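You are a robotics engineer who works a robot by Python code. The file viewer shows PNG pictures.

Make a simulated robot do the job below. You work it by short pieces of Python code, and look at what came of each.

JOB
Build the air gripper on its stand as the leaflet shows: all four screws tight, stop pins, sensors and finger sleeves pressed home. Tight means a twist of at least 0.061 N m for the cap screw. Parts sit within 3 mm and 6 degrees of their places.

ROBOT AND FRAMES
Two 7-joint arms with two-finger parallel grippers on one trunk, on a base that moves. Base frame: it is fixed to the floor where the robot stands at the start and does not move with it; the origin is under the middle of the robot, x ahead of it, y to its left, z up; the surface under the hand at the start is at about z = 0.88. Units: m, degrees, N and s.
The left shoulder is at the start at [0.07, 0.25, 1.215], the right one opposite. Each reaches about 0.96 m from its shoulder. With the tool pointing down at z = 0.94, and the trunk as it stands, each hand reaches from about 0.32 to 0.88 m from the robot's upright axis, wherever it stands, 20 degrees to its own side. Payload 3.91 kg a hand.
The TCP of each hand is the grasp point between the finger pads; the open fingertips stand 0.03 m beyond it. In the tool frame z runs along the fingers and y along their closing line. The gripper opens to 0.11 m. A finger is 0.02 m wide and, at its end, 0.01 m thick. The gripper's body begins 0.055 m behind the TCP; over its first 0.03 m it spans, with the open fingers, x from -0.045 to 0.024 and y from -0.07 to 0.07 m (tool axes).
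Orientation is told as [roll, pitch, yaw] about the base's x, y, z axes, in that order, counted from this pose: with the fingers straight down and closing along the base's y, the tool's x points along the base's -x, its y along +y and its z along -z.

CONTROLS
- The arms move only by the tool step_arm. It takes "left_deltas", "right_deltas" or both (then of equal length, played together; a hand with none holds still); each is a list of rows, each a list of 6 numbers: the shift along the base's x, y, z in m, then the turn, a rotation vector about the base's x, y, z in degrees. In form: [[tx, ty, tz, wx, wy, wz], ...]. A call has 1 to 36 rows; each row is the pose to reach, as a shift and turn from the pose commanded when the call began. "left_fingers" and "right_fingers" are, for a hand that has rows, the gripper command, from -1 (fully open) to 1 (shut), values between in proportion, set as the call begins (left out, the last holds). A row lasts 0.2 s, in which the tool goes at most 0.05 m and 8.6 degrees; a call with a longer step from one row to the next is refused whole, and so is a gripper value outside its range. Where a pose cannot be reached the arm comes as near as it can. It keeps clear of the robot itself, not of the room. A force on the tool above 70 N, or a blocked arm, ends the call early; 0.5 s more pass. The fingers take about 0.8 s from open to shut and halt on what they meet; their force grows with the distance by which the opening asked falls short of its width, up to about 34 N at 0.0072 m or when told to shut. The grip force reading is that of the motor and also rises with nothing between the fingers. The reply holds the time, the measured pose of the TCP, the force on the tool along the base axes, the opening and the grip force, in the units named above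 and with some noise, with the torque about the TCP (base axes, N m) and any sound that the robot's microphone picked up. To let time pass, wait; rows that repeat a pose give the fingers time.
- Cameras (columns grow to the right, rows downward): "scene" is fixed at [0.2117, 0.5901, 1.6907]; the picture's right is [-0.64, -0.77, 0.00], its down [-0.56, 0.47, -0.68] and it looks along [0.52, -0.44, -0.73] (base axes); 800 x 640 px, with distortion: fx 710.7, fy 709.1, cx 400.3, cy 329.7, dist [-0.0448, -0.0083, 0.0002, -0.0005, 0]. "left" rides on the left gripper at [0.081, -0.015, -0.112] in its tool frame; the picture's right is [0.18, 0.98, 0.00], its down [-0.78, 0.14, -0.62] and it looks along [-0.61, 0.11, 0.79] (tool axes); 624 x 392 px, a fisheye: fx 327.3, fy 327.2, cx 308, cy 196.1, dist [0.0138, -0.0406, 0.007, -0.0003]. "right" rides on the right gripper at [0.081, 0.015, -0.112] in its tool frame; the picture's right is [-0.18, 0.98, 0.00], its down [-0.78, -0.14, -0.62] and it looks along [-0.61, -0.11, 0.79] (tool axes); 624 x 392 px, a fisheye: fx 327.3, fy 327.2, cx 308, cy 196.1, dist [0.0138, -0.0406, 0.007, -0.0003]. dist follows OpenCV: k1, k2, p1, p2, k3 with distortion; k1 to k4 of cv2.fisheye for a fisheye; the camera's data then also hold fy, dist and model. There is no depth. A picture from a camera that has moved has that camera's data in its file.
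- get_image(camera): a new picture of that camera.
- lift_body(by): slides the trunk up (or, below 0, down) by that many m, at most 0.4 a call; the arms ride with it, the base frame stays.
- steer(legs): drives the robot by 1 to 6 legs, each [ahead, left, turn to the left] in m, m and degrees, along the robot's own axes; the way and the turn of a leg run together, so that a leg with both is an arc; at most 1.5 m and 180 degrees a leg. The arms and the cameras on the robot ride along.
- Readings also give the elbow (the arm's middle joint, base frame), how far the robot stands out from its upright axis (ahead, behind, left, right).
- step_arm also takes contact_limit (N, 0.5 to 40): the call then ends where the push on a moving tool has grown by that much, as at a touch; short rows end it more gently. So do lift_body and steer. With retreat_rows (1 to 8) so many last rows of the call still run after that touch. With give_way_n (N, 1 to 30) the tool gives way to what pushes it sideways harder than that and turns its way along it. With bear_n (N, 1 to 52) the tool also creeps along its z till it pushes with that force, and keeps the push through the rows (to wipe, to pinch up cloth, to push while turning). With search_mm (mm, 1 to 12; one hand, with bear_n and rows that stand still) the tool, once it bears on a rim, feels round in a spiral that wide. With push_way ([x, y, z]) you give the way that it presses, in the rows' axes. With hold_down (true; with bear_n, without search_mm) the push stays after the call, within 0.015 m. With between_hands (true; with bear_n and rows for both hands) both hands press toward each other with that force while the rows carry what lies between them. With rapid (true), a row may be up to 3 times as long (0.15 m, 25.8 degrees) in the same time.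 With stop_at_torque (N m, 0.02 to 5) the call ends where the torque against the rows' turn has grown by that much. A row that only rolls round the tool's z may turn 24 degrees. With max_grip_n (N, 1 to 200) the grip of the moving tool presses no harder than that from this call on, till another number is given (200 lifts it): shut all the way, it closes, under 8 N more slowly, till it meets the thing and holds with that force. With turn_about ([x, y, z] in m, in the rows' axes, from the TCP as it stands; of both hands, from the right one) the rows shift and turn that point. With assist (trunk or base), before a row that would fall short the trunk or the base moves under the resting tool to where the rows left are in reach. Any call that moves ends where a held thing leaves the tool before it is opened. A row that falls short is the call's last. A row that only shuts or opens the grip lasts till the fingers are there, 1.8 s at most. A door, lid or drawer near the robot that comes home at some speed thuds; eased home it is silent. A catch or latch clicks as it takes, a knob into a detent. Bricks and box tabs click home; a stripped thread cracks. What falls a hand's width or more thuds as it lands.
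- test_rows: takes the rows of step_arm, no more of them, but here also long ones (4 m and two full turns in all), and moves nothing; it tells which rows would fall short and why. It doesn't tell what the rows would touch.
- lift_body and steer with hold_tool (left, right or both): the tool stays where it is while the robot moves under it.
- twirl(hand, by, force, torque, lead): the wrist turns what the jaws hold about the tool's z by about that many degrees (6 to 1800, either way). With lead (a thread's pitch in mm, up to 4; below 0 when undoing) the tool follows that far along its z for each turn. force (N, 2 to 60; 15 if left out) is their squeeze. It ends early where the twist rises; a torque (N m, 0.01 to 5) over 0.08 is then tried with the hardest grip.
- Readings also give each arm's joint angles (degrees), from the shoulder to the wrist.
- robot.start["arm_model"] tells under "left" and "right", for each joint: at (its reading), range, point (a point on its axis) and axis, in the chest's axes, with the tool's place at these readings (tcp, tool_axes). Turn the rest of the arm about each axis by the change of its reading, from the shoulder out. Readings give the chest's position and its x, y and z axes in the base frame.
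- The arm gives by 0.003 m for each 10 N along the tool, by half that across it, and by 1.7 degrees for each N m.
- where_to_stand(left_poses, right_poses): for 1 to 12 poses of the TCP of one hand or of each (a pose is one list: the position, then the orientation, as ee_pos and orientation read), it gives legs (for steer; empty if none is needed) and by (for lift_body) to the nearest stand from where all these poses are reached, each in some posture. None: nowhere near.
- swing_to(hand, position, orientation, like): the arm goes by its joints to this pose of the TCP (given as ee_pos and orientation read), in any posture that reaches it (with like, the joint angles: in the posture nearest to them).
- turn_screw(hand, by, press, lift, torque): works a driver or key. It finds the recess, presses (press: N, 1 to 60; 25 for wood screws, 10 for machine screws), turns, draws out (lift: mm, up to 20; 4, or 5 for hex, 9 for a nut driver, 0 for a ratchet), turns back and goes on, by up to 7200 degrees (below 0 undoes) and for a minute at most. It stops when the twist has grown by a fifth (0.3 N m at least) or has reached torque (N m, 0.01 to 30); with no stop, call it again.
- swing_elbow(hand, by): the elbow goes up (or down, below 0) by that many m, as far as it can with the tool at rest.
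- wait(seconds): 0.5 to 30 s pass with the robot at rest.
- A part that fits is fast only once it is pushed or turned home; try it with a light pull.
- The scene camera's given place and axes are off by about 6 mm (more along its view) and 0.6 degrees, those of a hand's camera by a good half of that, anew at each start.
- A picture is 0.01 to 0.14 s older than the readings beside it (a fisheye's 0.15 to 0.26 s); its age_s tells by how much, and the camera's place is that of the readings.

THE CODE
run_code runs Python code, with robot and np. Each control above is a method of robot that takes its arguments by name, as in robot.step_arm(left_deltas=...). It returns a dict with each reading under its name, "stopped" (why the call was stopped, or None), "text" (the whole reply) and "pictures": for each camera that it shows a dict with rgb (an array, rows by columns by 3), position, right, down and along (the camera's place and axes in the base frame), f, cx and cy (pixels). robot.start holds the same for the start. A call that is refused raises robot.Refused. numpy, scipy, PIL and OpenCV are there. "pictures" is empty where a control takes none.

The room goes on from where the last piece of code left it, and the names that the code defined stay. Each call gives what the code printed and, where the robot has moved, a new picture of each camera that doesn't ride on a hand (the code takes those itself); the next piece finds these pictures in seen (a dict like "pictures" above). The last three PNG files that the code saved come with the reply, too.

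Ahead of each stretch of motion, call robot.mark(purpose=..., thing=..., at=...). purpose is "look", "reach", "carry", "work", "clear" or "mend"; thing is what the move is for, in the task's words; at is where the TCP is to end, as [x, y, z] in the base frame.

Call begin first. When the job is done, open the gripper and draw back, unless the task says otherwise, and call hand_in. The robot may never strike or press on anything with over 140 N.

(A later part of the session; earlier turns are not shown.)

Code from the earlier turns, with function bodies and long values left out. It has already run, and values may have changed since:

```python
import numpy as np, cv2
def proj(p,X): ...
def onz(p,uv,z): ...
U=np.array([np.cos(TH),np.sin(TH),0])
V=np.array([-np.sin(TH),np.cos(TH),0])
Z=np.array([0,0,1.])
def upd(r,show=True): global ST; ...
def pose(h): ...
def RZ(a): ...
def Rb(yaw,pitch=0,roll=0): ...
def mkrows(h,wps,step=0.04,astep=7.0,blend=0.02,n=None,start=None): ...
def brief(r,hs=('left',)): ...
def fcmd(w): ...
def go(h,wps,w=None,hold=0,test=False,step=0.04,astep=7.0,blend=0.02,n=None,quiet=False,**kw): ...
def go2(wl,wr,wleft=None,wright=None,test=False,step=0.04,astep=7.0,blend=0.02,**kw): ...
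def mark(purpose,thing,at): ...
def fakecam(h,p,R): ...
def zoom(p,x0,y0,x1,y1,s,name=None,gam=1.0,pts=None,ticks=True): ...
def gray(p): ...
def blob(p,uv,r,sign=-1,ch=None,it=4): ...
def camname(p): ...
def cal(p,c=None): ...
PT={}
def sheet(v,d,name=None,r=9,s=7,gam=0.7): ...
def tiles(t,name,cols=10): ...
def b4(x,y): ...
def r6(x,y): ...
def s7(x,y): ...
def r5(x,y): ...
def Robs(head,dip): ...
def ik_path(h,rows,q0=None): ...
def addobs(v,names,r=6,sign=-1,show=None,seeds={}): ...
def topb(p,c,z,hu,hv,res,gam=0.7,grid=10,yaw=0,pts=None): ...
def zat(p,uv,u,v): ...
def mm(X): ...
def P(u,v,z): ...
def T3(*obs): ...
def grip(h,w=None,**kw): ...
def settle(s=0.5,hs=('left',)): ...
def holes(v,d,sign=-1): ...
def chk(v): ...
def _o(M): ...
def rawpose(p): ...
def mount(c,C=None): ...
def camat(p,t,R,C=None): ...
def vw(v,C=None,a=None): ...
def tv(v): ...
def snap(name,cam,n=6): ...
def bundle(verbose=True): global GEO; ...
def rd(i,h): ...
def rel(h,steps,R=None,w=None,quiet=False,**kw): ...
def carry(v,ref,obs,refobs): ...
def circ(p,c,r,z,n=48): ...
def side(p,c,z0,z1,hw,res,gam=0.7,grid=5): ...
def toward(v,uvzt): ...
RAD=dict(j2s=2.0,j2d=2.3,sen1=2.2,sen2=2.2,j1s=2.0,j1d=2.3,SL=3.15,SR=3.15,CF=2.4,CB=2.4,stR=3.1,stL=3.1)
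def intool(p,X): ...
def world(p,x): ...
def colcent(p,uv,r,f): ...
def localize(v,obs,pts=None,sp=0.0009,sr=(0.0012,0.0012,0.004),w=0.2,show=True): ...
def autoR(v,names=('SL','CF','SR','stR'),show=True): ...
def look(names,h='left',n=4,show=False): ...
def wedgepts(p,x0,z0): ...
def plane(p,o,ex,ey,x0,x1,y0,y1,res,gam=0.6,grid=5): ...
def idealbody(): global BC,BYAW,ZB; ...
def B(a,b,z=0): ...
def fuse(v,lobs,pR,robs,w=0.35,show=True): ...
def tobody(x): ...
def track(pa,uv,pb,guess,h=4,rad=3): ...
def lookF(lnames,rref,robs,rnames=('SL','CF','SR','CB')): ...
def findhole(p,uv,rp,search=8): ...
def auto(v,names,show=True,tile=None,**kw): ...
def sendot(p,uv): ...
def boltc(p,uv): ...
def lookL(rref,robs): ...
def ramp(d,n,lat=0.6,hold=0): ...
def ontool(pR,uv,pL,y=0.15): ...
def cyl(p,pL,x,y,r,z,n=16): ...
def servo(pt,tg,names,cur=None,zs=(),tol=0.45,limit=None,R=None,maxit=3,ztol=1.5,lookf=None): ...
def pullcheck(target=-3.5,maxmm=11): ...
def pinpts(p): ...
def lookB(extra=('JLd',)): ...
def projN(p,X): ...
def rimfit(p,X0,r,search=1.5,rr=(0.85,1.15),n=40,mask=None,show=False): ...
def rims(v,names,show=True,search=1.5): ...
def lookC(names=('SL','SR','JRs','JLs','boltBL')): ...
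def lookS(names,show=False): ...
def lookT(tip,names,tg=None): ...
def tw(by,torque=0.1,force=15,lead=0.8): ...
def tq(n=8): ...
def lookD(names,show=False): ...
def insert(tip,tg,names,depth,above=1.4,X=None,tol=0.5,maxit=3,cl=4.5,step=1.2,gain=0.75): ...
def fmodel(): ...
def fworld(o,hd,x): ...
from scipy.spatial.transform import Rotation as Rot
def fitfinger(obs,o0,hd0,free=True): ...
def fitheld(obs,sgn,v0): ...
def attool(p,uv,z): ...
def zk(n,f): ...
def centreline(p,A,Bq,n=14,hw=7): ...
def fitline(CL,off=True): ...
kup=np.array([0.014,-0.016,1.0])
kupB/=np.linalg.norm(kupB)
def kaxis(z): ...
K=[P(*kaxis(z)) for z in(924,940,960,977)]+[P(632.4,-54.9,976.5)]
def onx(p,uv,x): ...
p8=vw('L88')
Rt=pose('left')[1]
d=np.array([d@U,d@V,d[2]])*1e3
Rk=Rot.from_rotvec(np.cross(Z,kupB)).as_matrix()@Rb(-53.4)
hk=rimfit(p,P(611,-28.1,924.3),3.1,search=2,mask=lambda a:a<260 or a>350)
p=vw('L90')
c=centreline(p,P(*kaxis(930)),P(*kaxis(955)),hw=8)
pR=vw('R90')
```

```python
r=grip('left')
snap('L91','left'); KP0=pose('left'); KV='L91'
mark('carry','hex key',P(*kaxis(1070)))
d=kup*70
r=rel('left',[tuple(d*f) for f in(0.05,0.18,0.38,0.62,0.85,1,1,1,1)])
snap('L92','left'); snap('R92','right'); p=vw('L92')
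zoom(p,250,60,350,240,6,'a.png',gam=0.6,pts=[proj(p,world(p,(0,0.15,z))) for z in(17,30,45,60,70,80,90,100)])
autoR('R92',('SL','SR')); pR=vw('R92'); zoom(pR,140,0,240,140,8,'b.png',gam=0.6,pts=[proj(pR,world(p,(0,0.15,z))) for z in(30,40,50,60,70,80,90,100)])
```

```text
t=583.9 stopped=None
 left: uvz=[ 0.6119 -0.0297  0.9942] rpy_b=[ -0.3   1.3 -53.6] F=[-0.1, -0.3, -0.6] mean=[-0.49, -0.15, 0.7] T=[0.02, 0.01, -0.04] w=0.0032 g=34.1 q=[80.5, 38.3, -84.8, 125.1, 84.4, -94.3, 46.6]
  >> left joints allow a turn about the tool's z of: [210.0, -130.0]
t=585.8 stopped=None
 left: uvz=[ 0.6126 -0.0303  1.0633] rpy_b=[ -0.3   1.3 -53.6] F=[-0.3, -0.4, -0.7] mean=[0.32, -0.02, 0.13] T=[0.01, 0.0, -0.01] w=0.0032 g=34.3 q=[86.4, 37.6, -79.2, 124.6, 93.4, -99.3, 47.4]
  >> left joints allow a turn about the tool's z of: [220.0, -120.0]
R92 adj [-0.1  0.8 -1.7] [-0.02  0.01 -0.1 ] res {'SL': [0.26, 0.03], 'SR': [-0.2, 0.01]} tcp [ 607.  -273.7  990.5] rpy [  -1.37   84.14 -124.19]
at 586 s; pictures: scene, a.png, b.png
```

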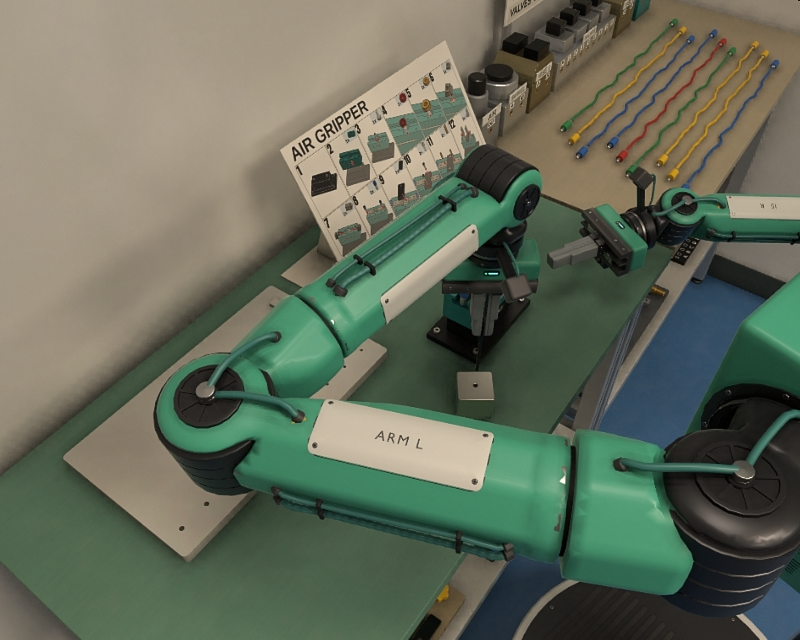

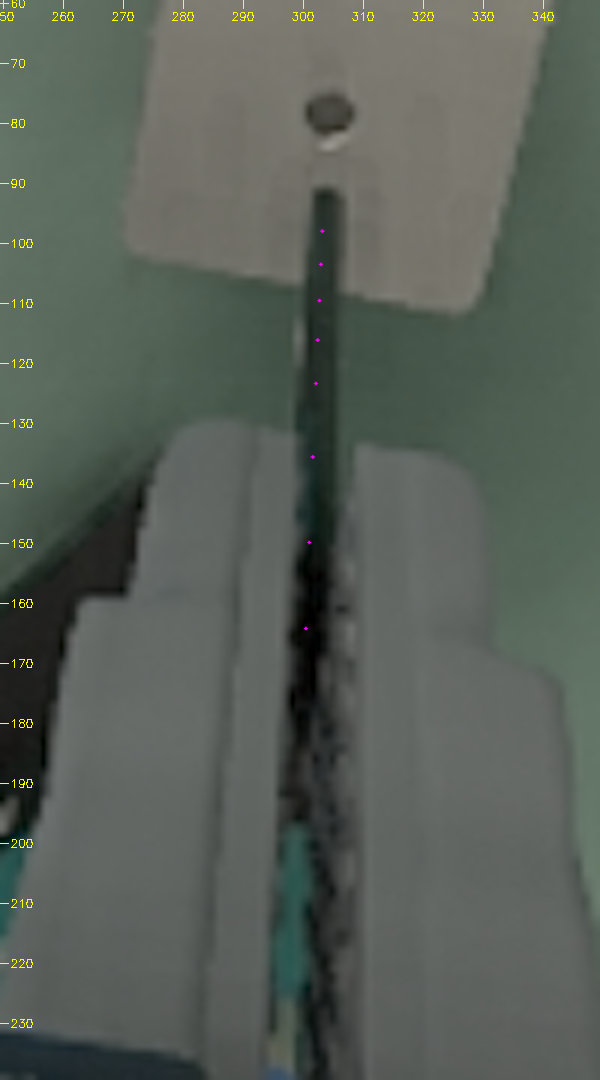

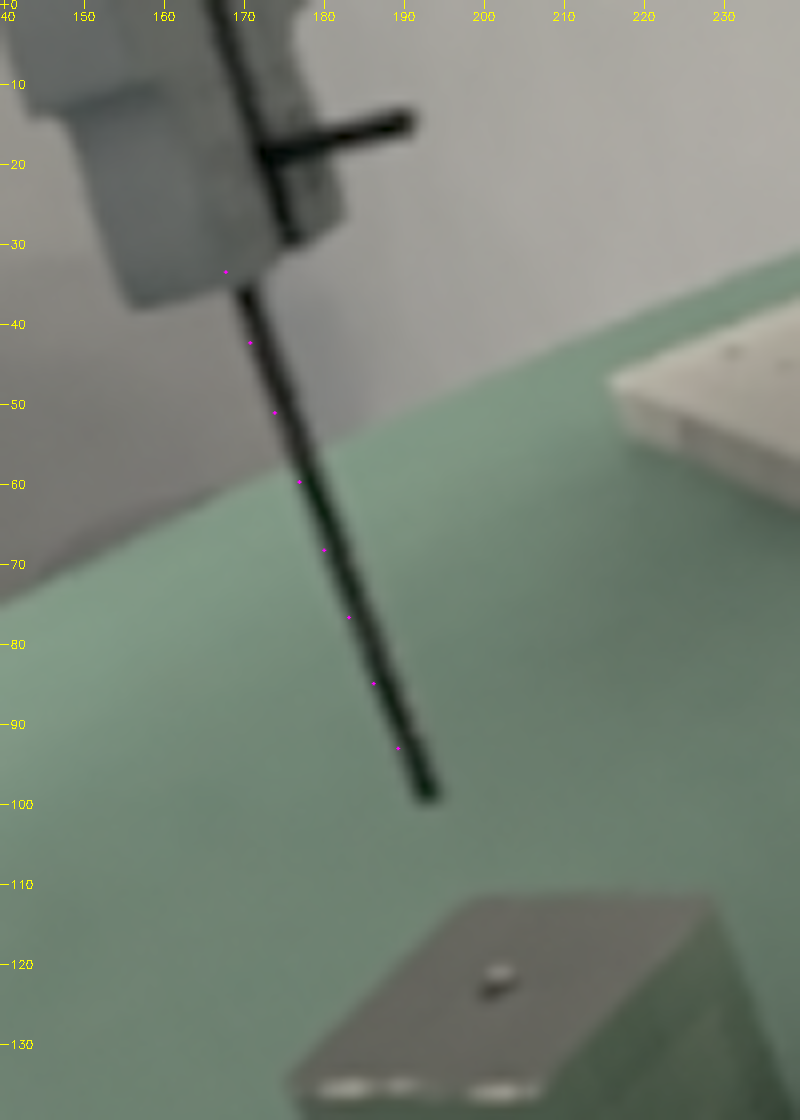

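```python
print(ontool(vw('R92'),(193.1,99.8),vw('L92')))
mark('carry','hex key',P(690.9,-215.3,1116))
W=[(P(616,-45,1105),None),(P(650,-190,1126),Rb(-86)),(P(672,-215.3,1126),Rb(-90)),(P(690.9,-215.3,1124),Rb(-90)),(P(690.9,-215.3,1117),Rb(-90))]
go('left',W,test=True,blend=0.008)
```

```text
[ -1.755    0.15   108.5549]
9 rows; every row is in reach
at 586 s; pictures: scene
```

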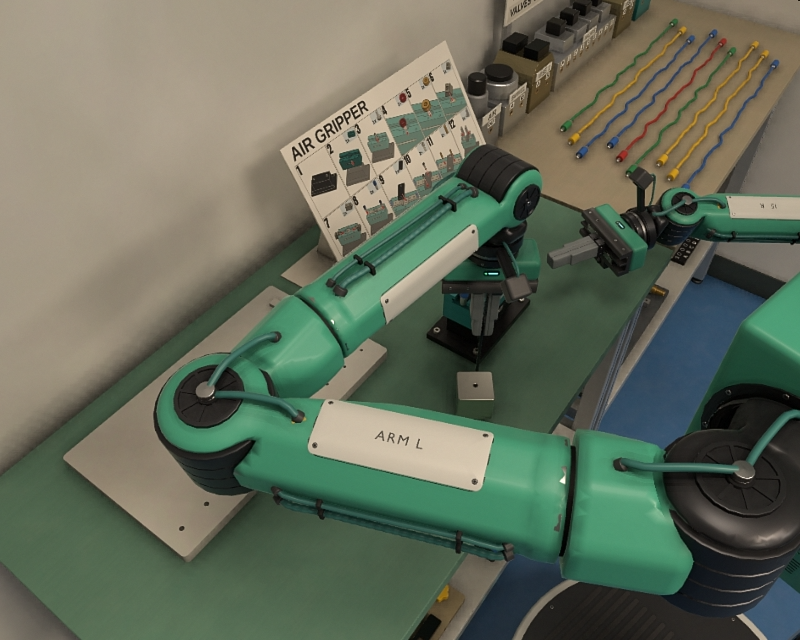

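```python
r=go('left',W,blend=0.008,step=0.028,hold=3)
snap('L93','left'); snap('R93','right'); p=vw('L93')
zoom(p,230,0,390,200,6,'a.png',gam=0.6)
zoom(vw('R93'),320,0,410,100,11,'b.png',gam=0.6)
```

```text
t=588.5 stopped=None
 left: uvz=[ 0.6911 -0.2166  1.1172] rpy_b=[ -0.    0.1 -89.7] F=[-0.5, -0.1, -0.2] mean=[0.07, -0.05, -0.42] T=[0.0, 0.0, 0.01] w=0.0032 g=34.1 q=[94.1, 11.5, -81.2, 89.9, 93.9, -99.5, 3.2]
  >> left joints allow a turn about the tool's z of: [170.0, -170.0]
at 589 s; pictures: scene, a.png, b.png
```

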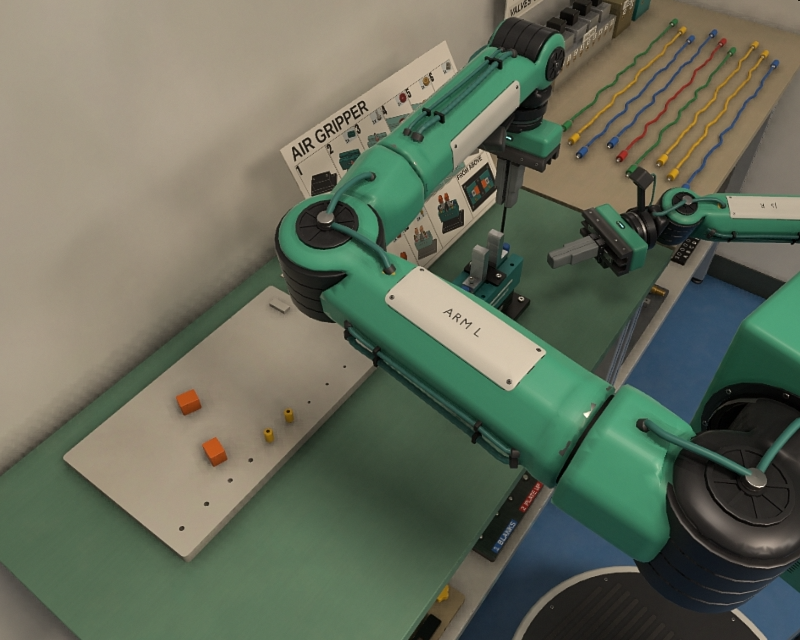

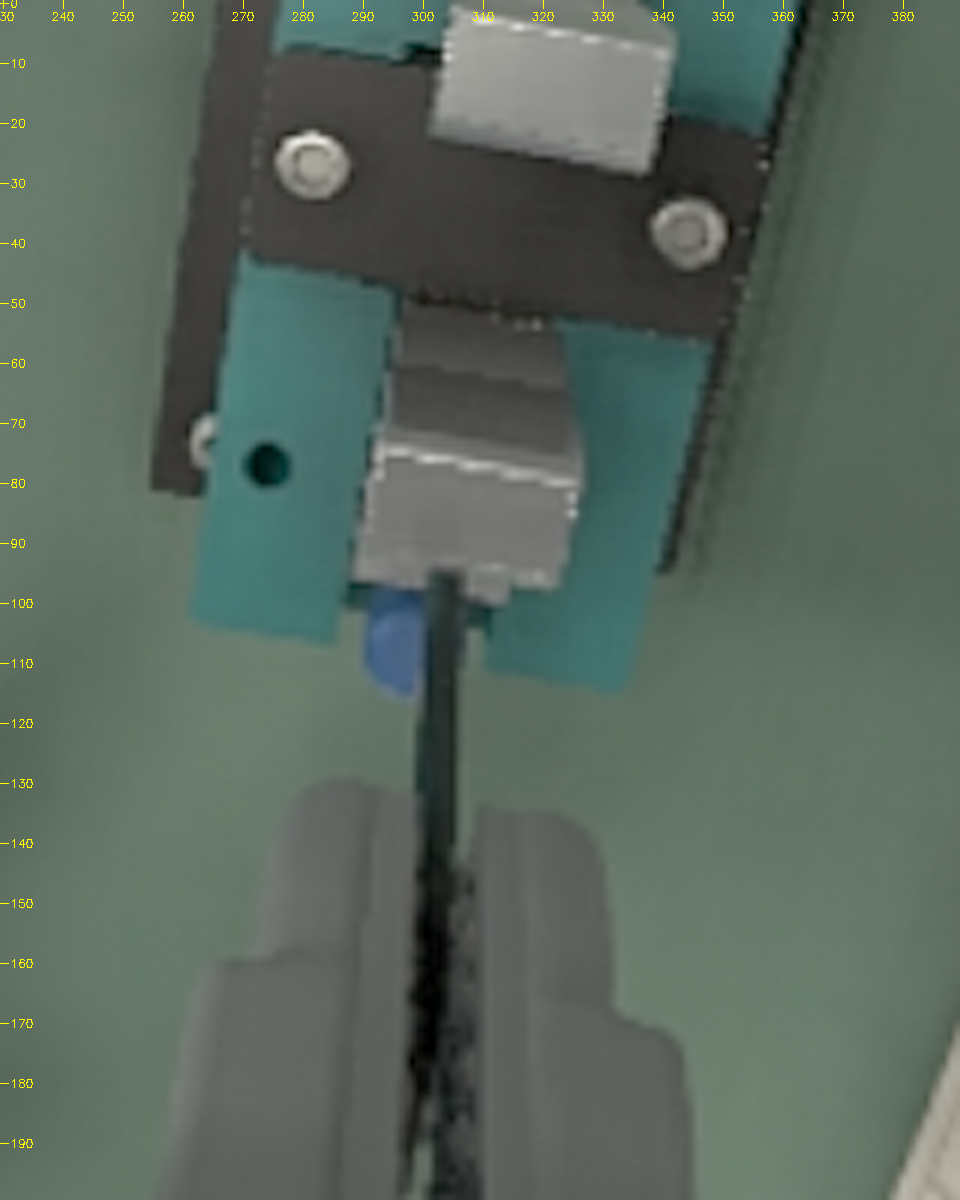

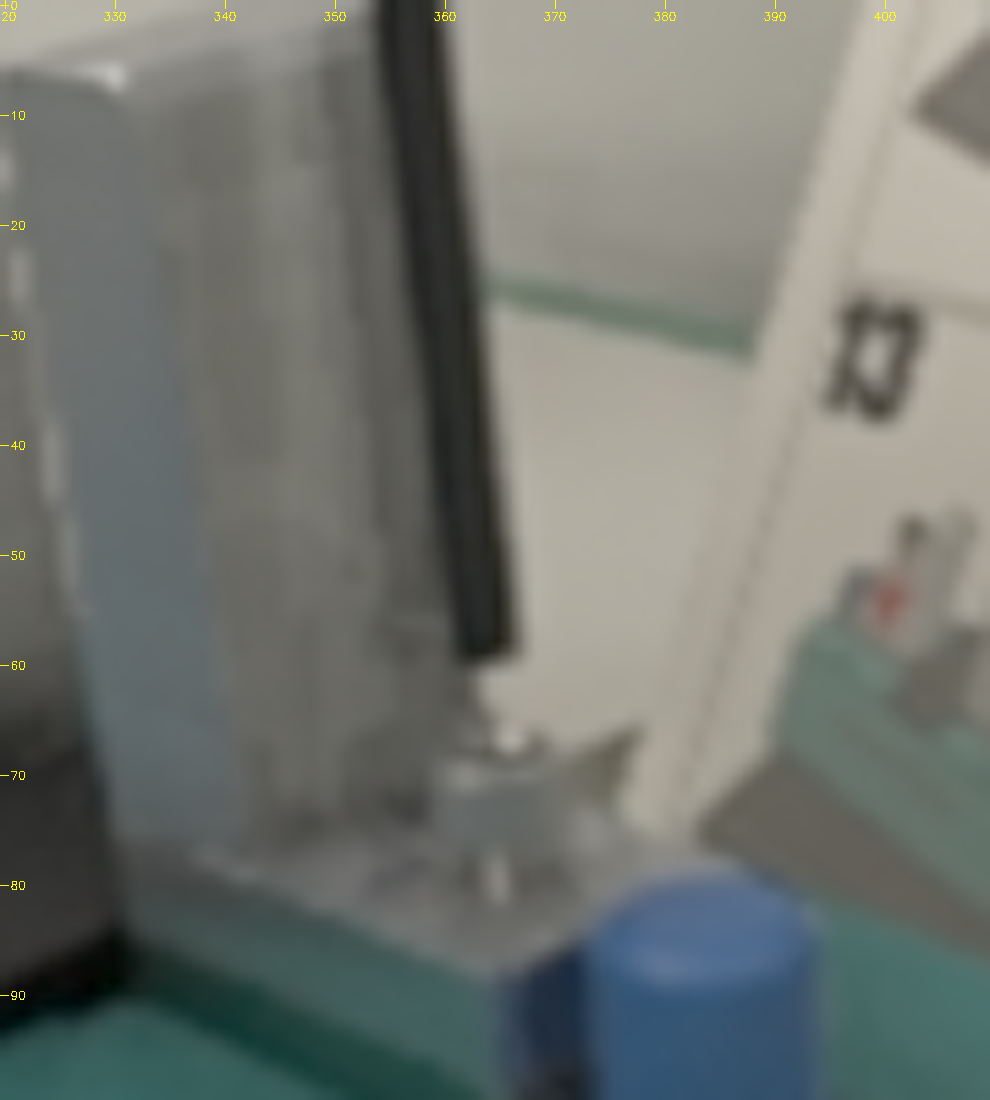

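```python
o=rims('L93',('SR','hF','hB')); p=vw('L93'); autoR('R93',('SL','SR')); pR=vw('R93')
X,res=T3(('L93',(303.9,93.6)),('R93',(363.8,58.7))); print(X,res,intool(p,P(*X)))
print(ontool(pR,(363.8,58.7),p,y=0.4),ontool(pR,(357.2,3),p,y=0.4))
c=centreline(vw('L92'),world(vw('L92'),(0,0.15,45)),world(vw('L92'),(0,0.15,100)),hw=7,n=8); print(np.round([onx(vw('L92'),q,0.0) for q in c],1).tolist())
for z in(1001,1001.5): print('head',mm(onz(pR,(364.8,68.4),z/1e3)),proj(pR,P(690.9,-215.3,z)))
zoom(pR,350,50,380,88,26,'b.png',gam=0.6,pts=list(circ(pR,(690.9,-215.3),4.25,1001.3,n=20)))
```

```text
L93 adj [0.2 1.2 0.5] [ 0.01  0.   -0.28] res {'SR': [-0.17, -0.02], 'hF': [0.04, -0.04], 'hB': [0.11, 0.03]} tcp [ 691.3 -215.5 1117.6] rpy [ -0.07   0.05 -89.93]
R93 adj [-0.4  1.  -1.4] [-0.01  0.01 -0.1 ] res {'SL': [0.26, -0.01], 'SR': [-0.21, 0.04]} tcp [ 606.5 -274.3  990.8] rpy [  -1.48   84.16 -124.31]
[ 691.6 -215.8 1007.6] [[-0.2, -0.2], [0.3, -0.1]] [ -0.38   0.39 110.04]
[ -0.0602   0.4    110.1529] [-0.3178  0.4    73.4949]
[[0.0, 0.6, 45.1], [0.0, 0.6, 68.7], [0.0, 0.4, 76.5], [0.0, 0.4, 84.4], [0.0, 0.5, 92.3], [0.0, 0.6, 100.2]]
head [ 691.1 -216.  1001. ] [363.8066  68.2591]
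head [ 690.4 -216.9 1001.5] [363.7296  67.5503]
at 589 s; pictures: b.png
```

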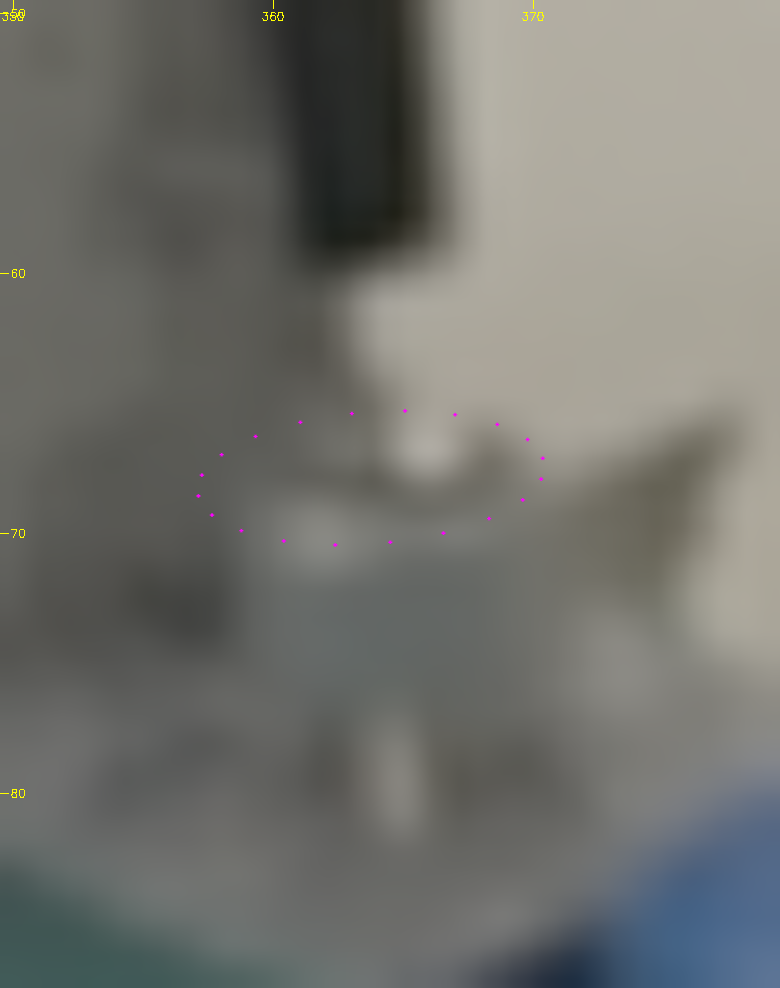

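```python
def ts(by,torque=0.11,press=10,lift=5):
    r=robot.turn_screw(hand='left',by=by,press=press,lift=lift,torque=torque)
    upd(r,show=False); brief(r)
    print([l for l in r['text'].split('\n') if not l.startswith(('left_','right_','chest','trunk','robot','stands'))])
    return r
mark('work','cap screw',P(691.2,-215.5,1106))
r=ts(1800)
snap('L94','left'); snap('R94','right'); p=vw('L94')
zoom(p,200,0,420,200,5,'a.png',gam=0.6)
zoom(vw('R94'),320,0,410,100,11,'b.png',gam=0.6)
```

```text
t=649.0 stopped=None
 left: uvz=[ 0.6894 -0.2169  1.1157] rpy_b=[ -0.5  -0.3 131. ] F=[0.0, 0.8, -0.6] mean=None T=[0.01, 0.04, -0.02] w=0.0032 g=34.3 q=[90.9, 10.9, -77.9, 90.2, 90.6, -102.6, -135.8]
  >> turned: 232.0
['time: 649.0', 'turned: 232.0']
at 649 s; pictures: scene, a.png, b.png
```

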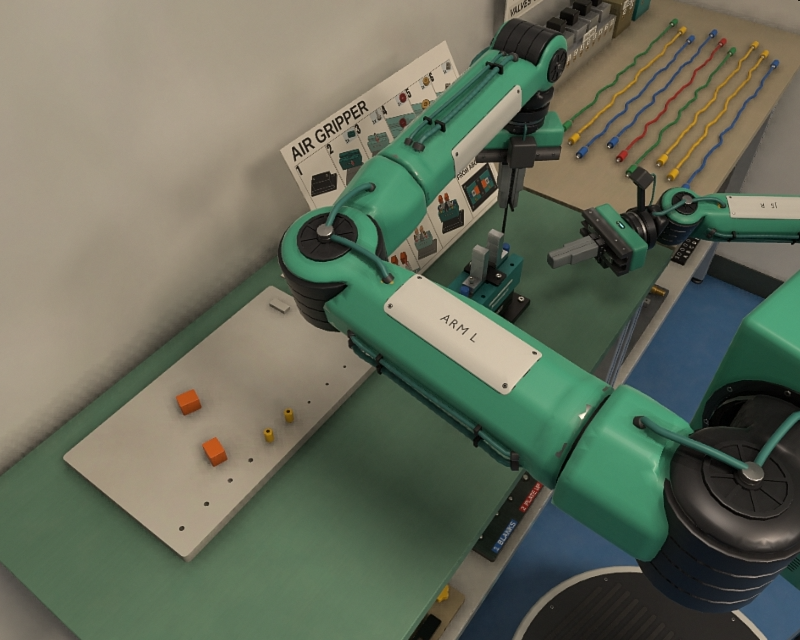

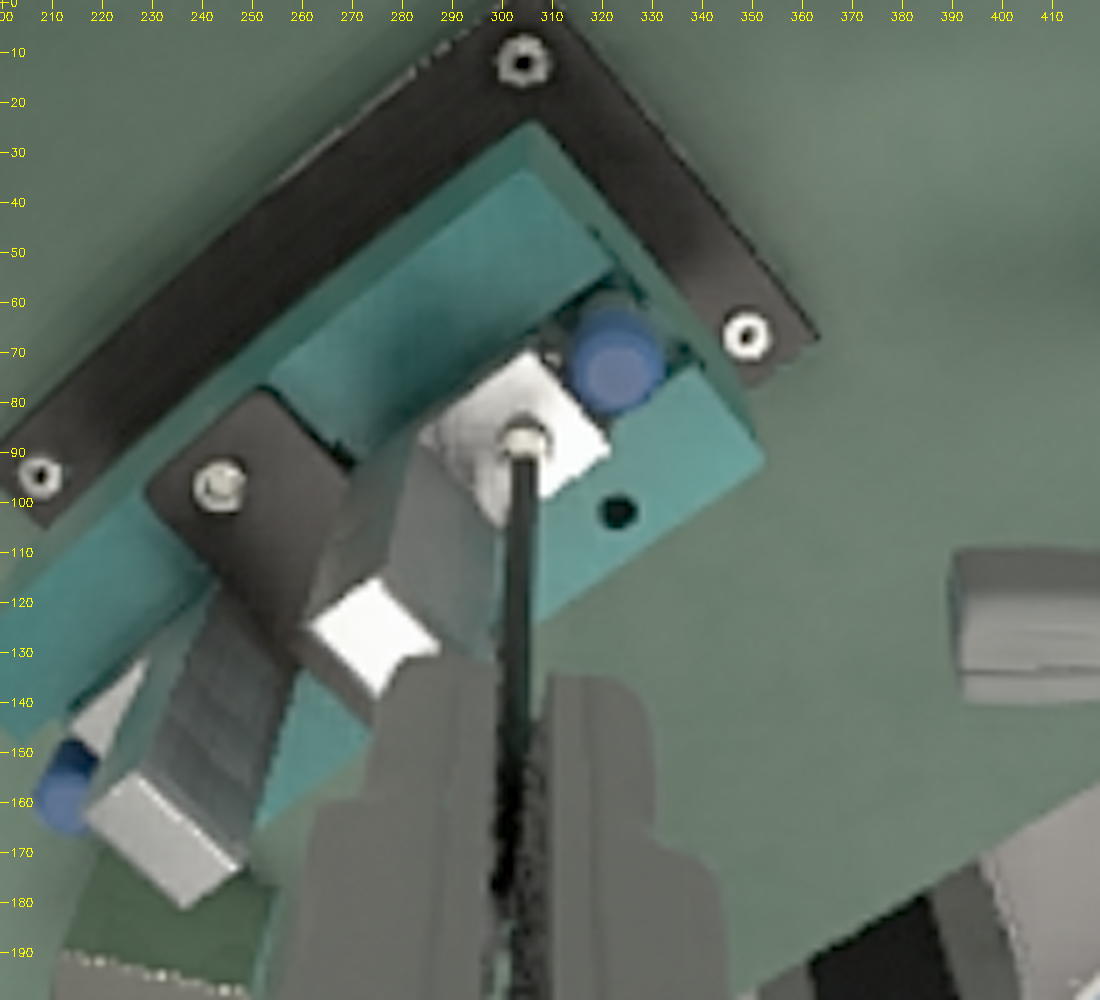

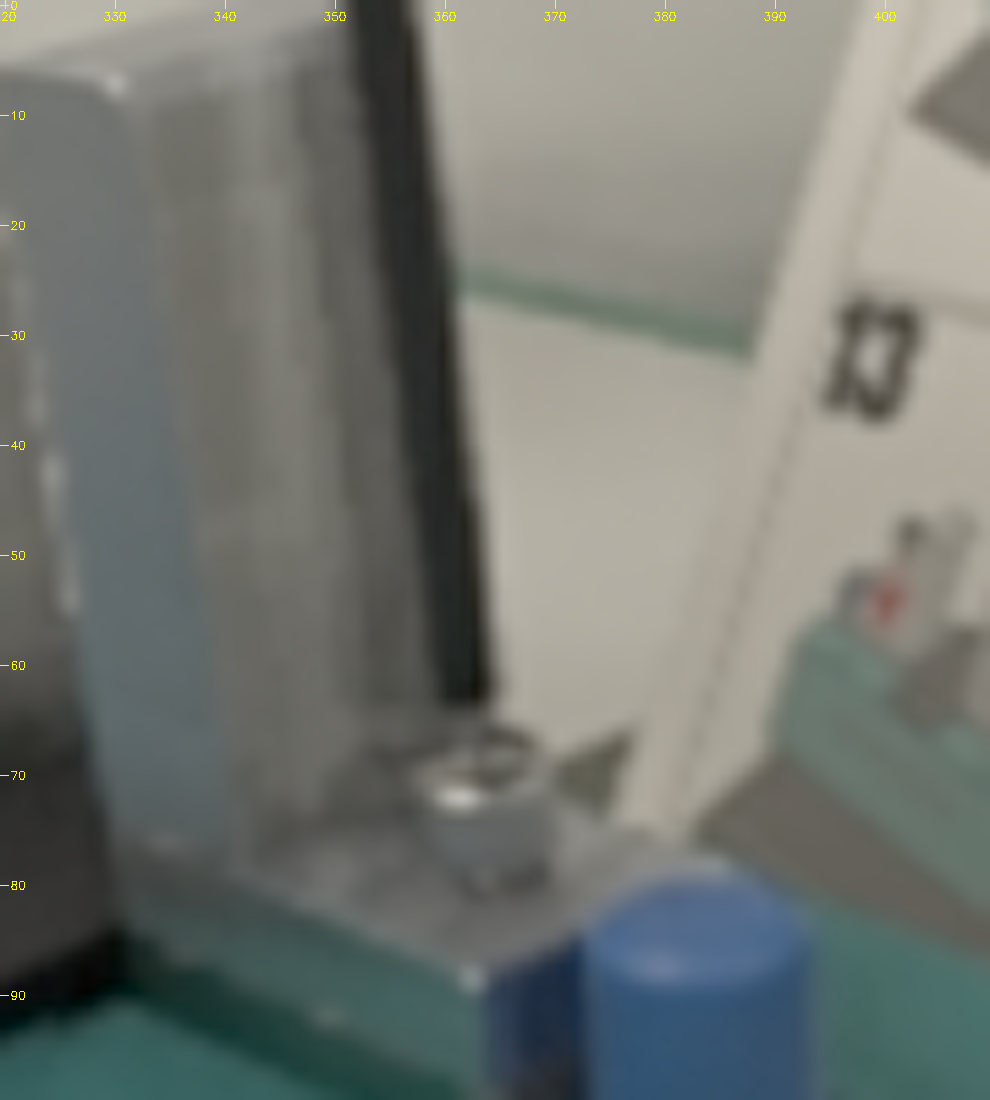

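```python
o=rims('L94',('SR','hB','boltFR','boltBR','boltBL')); p=vw('L94'); autoR('R94',('SL','SR')); pR=vw('R94')
X,res=T3(('L94',(304.4,93.9)),('R94',(361.7,62.7))); print('tip',X,res,intool(p,P(*X)))
print(T3(('L94',(304.3,89.3)),('R94',(363.0,69.7))))
zoom(p,288,72,322,106,26,'a.png',gam=1.0,pts=list(circ(p,(690.3,-215.3),4.25,1000.3,n=20)))
zoom(pR,350,50,380,88,26,'b.png',gam=0.6,pts=list(circ(pR,(690.3,-215.3),4.25,1000.3,n=20)))
```

```text
L94 adj [ 1.   0.6 -0.9] [ 0.08 -0.04 -0.23] res {'SR': [0.02, 0.05], 'hB': [0.14, -0.15], 'boltFR': [-0.22, -0.18], 'boltBR': [0.13, 0.2], 'boltBL': [-0.24, 0.09]} tcp [ 690.1 -215.8 1114.6] rpy [ -0.47  -0.31 130.79]
R94 adj [-0.2  0.7 -1.5] [-0.01  0.01 -0.11] res {'SL': [0.25, -0.03], 'SR': [-0.19, 0.05]} tcp [ 606.7 -274.4  990.8] rpy [  -1.42   84.17 -124.25]
tip [ 689.7 -215.3 1005.4] [[0.1, -0.3], [-0.3, -0.1]] [ -0.05   0.89 109.2 ]
(array([ 690.6, -215.6, 1000.1]), [[-0.1, 0.5], [0.6, 0.2]])
at 649 s; pictures: a.png, b.png
```

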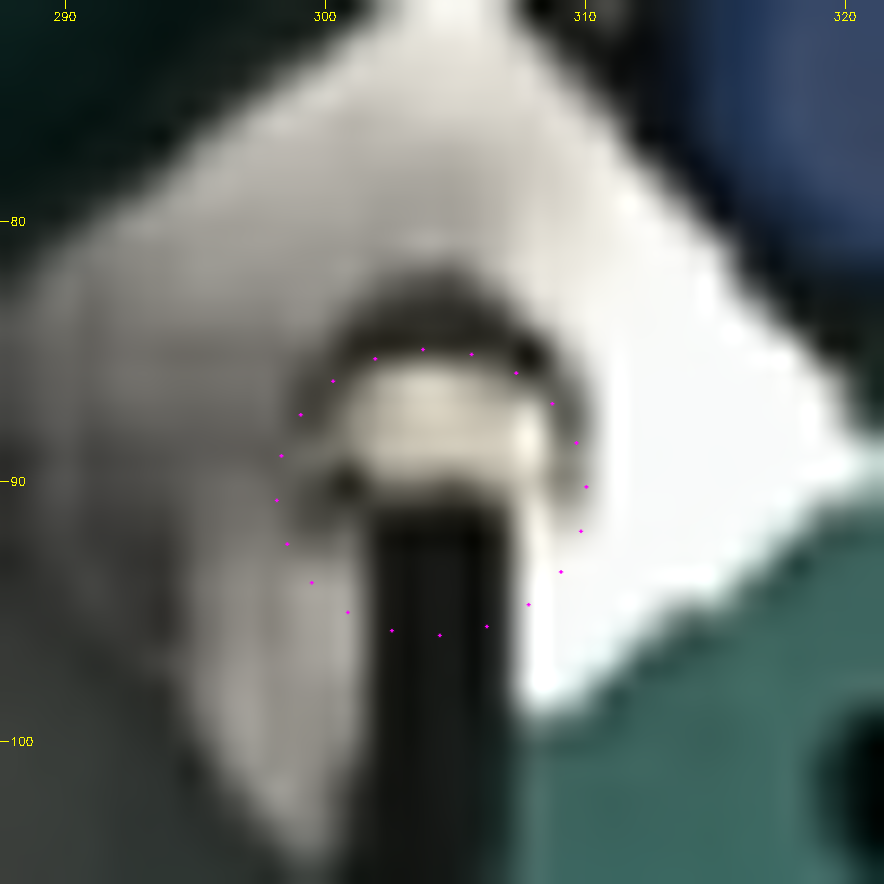

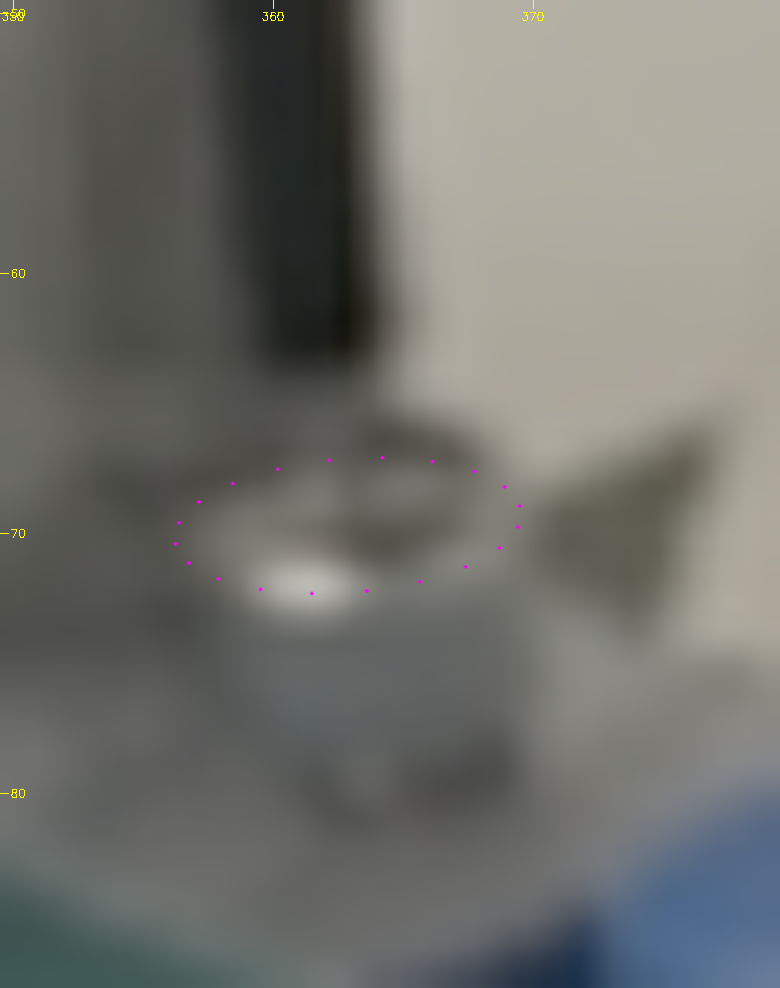

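```python
def rows_roll(total,shift0=(0,0,0),R0=None,shift1=None,step=23.0,hold=0):
    """first row: small shift/level; then pure roll about base z by total (deg, + = anticlockwise from above); then shift1"""
    R0=np.eye(3) if R0 is None else R0
    def sh(d): return list((d[0]*U+d[1]*V+d[2]*Z)*1e-3)
    def rv(a): return list(Rot.from_matrix(Rot.from_euler('z',a,degrees=True).as_matrix()@R0).as_rotvec(degrees=True))
    rows=[sh(shift0)+rv(0)]
    n=int(np.ceil(abs(total)/step))
    rows+=[sh(shift0)+rv(total*i/n) for i in range(1,n+1)]
    if shift1 is not None: rows+=[sh(np.array(shift0)+shift1)+rv(total)]
    rows+=[rows[-1]]*hold
    return rows
ktip=np.array([-0.2,0.55,109.6])
Rt=pose('left')[1]; zt=Rt[:,2]
R0=Rot.from_rotvec(np.cross(zt,-Z)).as_matrix()
tcp=mm(world(vw('L94'),(0,0,0))); print(tcp)
hd=np.array([690.5,-215.5,1000.2])
Rend=Rb(71); off=Rend@np.array([ktip[0],ktip[1],0]); off=np.array([off@U,off@V]); print(off)
s0=(hd[0]-off[0]-tcp[0],hd[1]-off[1]-tcp[1],0); print(s0)
rows=rows_roll(300,s0,R0,shift1=np.array([0,0,-2.5]),hold=3)
print(robot.test_rows(left_deltas=rows)['text'])
```

```text
[ 690.1 -215.8 1114.6]
[-0.5851 -0.0101]
(np.float64(0.9851234520778007), np.float64(0.31005213406584176), 0)
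left hand would fall short: row 10, 11, 12, 13, 14, 15, 16, 17, 18, 19 (row 10: joint 7 at its end (1 is at the shoulder); short by 0.0 m and 131.0 degrees; another posture of the arm reaches the last pose; with assist the robot looks for a place from which the rows are in reach)
at 649 s; pictures: scene
```

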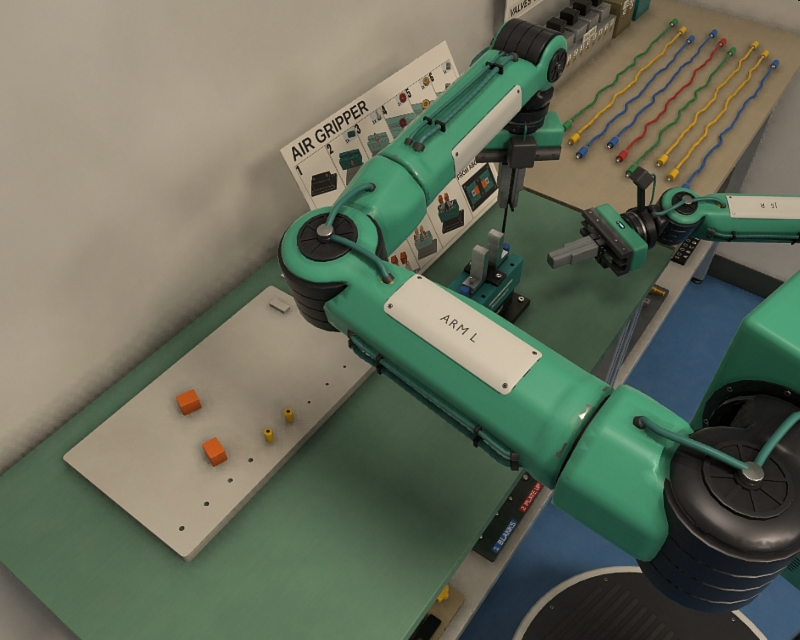

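```python
def rows_roll(total,shift0=(0,0,0),R0=None,shift1=None,step=23.0,hold=0,first=True):
    R0=np.eye(3) if R0 is None else R0
    def sh(d): return list((d[0]*U+d[1]*V+d[2]*Z)*1e-3)
    def rv(a):
        v=Rot.from_matrix(Rot.from_euler('z',a,degrees=True).as_matrix()@R0).as_rotvec(degrees=True)
        if abs(v[2]-a)>90: n=np.linalg.norm(v); v=v/n*(n-360)
        return list(v)
    rows=[sh(shift0)+rv(0)] if first else []
    n=int(np.ceil(abs(total)/step))
    rows+=[sh(shift0)+rv(total*i/n) for i in range(1,n+1)]
    if shift1 is not None: rows+=[sh(np.array(shift0)+shift1)+rv(total)]
    rows+=[rows[-1]]*hold
    return rows
rows=rows_roll(300,s0,R0,shift1=np.array([0,0,-2.5]),hold=3)
print(np.round(rows,4)[[0,1,8,9,10,14,15]])
print(robot.test_rows(left_deltas=rows)['text'])
```

```text
[[  0.0009   0.0005   0.      -0.5815   0.0431   0.    ]
 [  0.0009   0.0005   0.      -0.5828  -0.0662  21.4284]
 [  0.0009   0.0005   0.      -0.1296  -0.8651 171.4265]
 [  0.0009   0.0005   0.       0.0378  -0.9868 192.8544]
 [  0.0009   0.0005   0.       0.2549  -1.1122 214.2822]
 [  0.0009   0.0005   0.       2.5239  -1.7176 299.9819]
 [  0.0009   0.0005  -0.0025   2.5239  -1.7176 299.9819]]
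every row is in reach
at 649 s; pictures: scene
```

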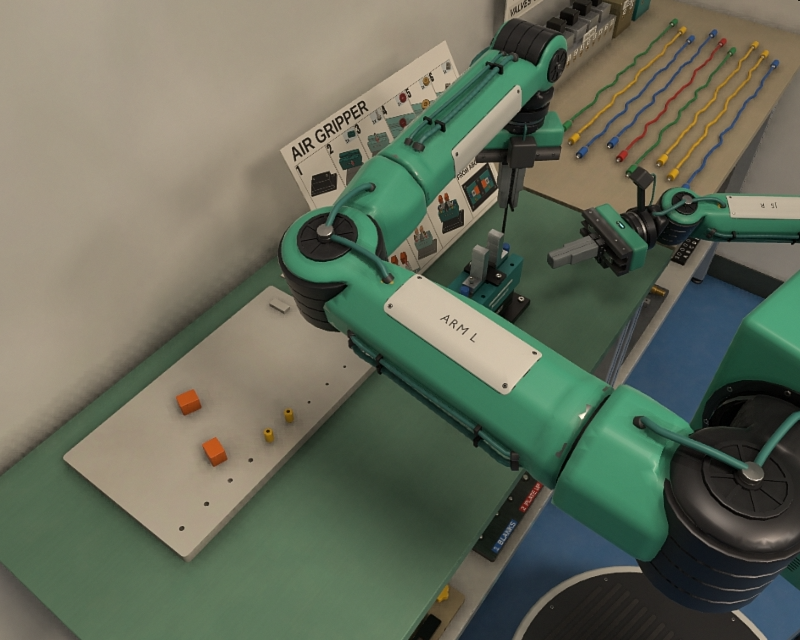

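```python
mark('work','cap screw',P(691.1,-215.5,1107))
r=robot.step_arm(left_deltas=rows); upd(r,show=False); brief(r)
snap('L95','left'); snap('R95','right'); p=vw('L95')
zoom(p,200,0,420,200,5,'a.png',gam=0.8,pts=[proj(p,PT[k]) for k in('SR','hF','hB','boltFR','boltBR')])
zoom(vw('R95'),350,50,380,88,26,'b.png',gam=0.6)
```

```text
t=652.9 stopped=None
 left: uvz=[ 0.6914 -0.2172  1.1129] rpy_b=[-0.  -0.1 70.8] F=[-0.6, 0.3, -0.3] mean=[-0.14, -0.01, -0.42] T=[-0.02, 0.0, 0.03] w=0.0032 g=33.9 q=[100.4, 12.0, -90.3, 90.3, 100.0, -91.8, 163.0]
  >> left joints allow a turn about the tool's z of: [330.0, -10.0]
at 653 s; pictures: scene, a.png, b.png
```

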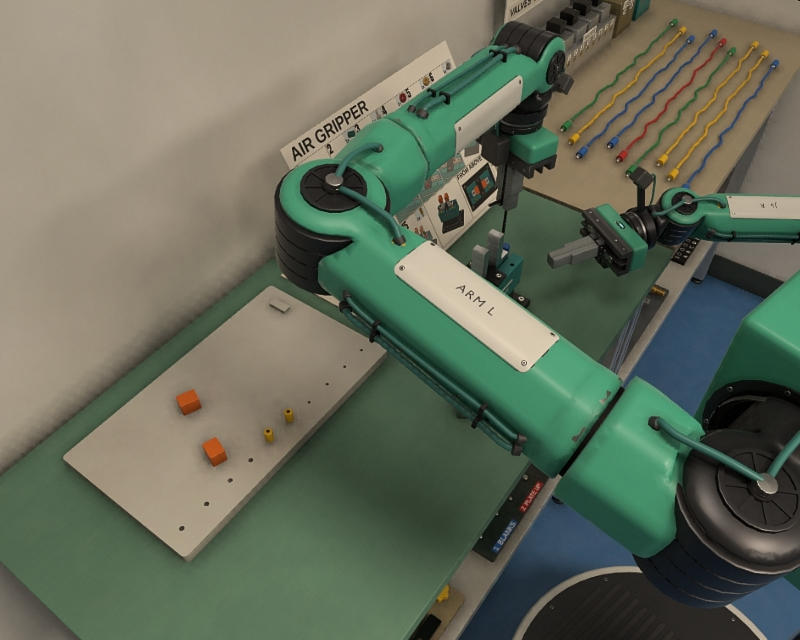

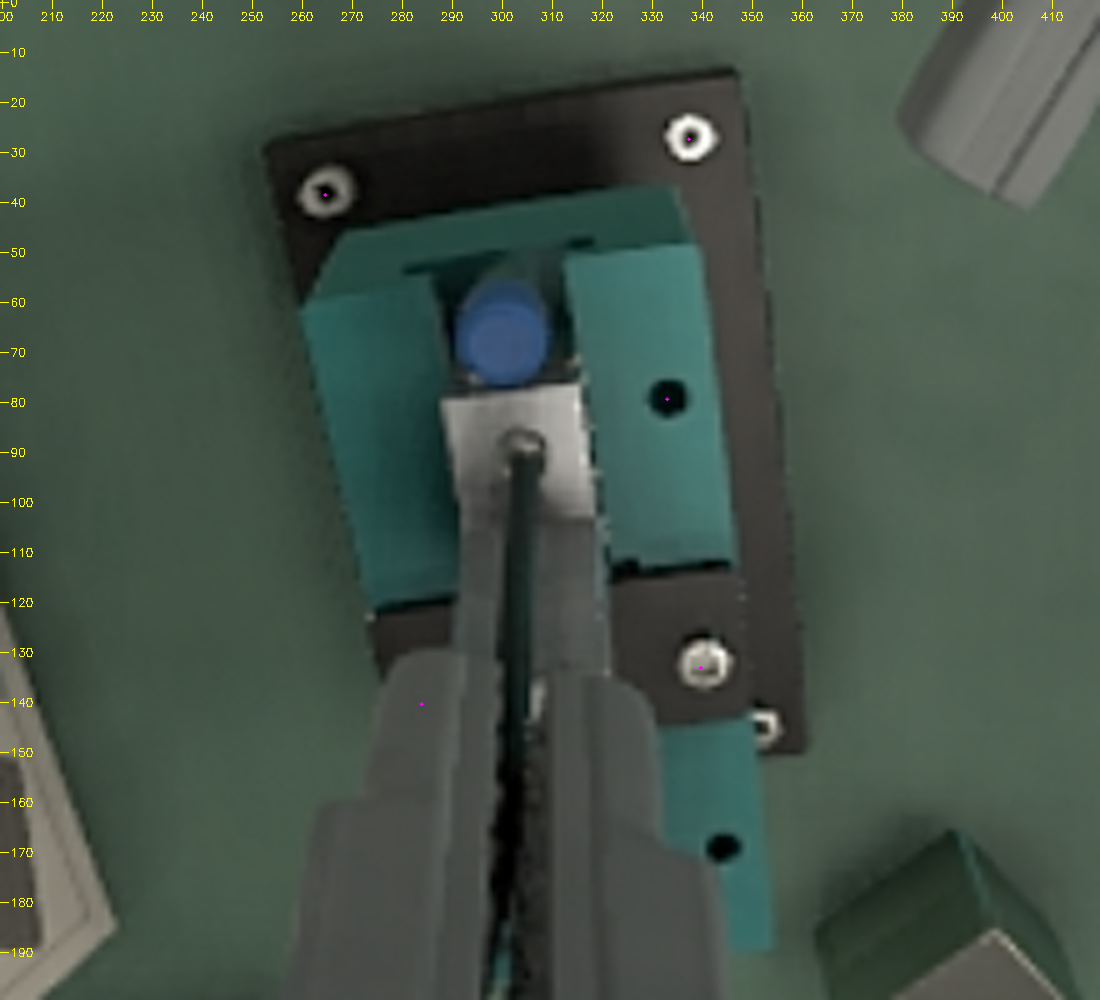

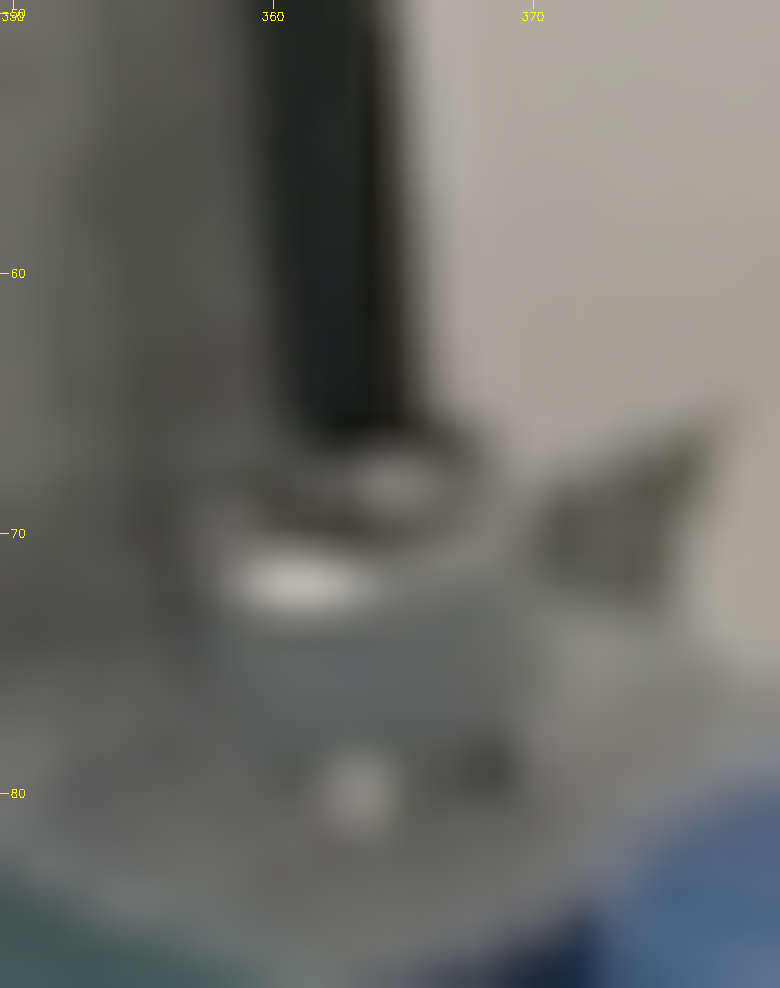

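```python
namesK=('SR','hF','SL','boltFR','boltBR')
o=rims('L95',namesK); p=vw('L95'); X=mm(world(p,ktip)); print(X,hd-X)
e=hd-X
if np.hypot(e[0],e[1])<0.9:
    a,b=e[0]*0.6,e[1]*0.6
    rows=[(a,b,-0.5)]+[(a,b,-0.5-0.9*i) for i in range(1,8)]
    r=rel('left',rows,contact_limit=4)
    v,X=lookT(ktip,namesK,hd)
    snap('R96','right'); zoom(vw('R96'),350,50,380,88,26,'b.png',gam=0.6)
```

```text
L95 adj [0.4 0.1 0.5] [ 0.02  0.01 -0.16] res {'SR': [0.15, -0.25], 'hF': [-0.24, 0.18], 'SL': [-0.02, 0.04], 'boltFR': [-0.01, -0.1], 'boltBR': [0.1, 0.15]} tcp [ 690.7 -216.3 1113.2] rpy [-179.43    0.13 -109.28]
[ 690.3 -215.8 1003.6] [ 0.2  0.3 -3.4]
t=654.9 stopped=stopped in row 7 (left hand): the force on the tool changed by as much as was asked; the commanded pose now lies on the row's line, as far along as the tool got
 left: uvz=[ 0.6917 -0.2175  1.1102] rpy_b=[ 0.  -0.2 71.2] F=[0.2, 0.9, -0.4] mean=None T=[0.02, -0.01, 0.01] w=0.0032 g=33.8 q=[100.2, 12.0, -90.4, 90.3, 99.7, -91.7, 163.4]
  >> left joints allow a turn about the tool's z of: [330.0, -10.0]
  >> stopped in row 7 (left hand): the force on the tool changed by as much as was asked; the commanded pose now lies on the row's line, as far along as the tool got
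L254 adj [-0.1  0.5 -0. ] [ 0.06 -0.01 -0.4 ] res {'SR': [0.26, -0.2], 'hF': [0.02, -0.12], 'SL': [-0.28, 0.19], 'boltFR': [-0.06, 0.06], 'boltBR': [0.03, 0.16]} tcp [ 691.  -216.7 1110.2] rpy [-179.38    0.17 -109.12]
tip [ 690.7 -216.1 1000.6] to go [-0.2  0.6 -0.4]
at 655 s; pictures: scene, b.png
```

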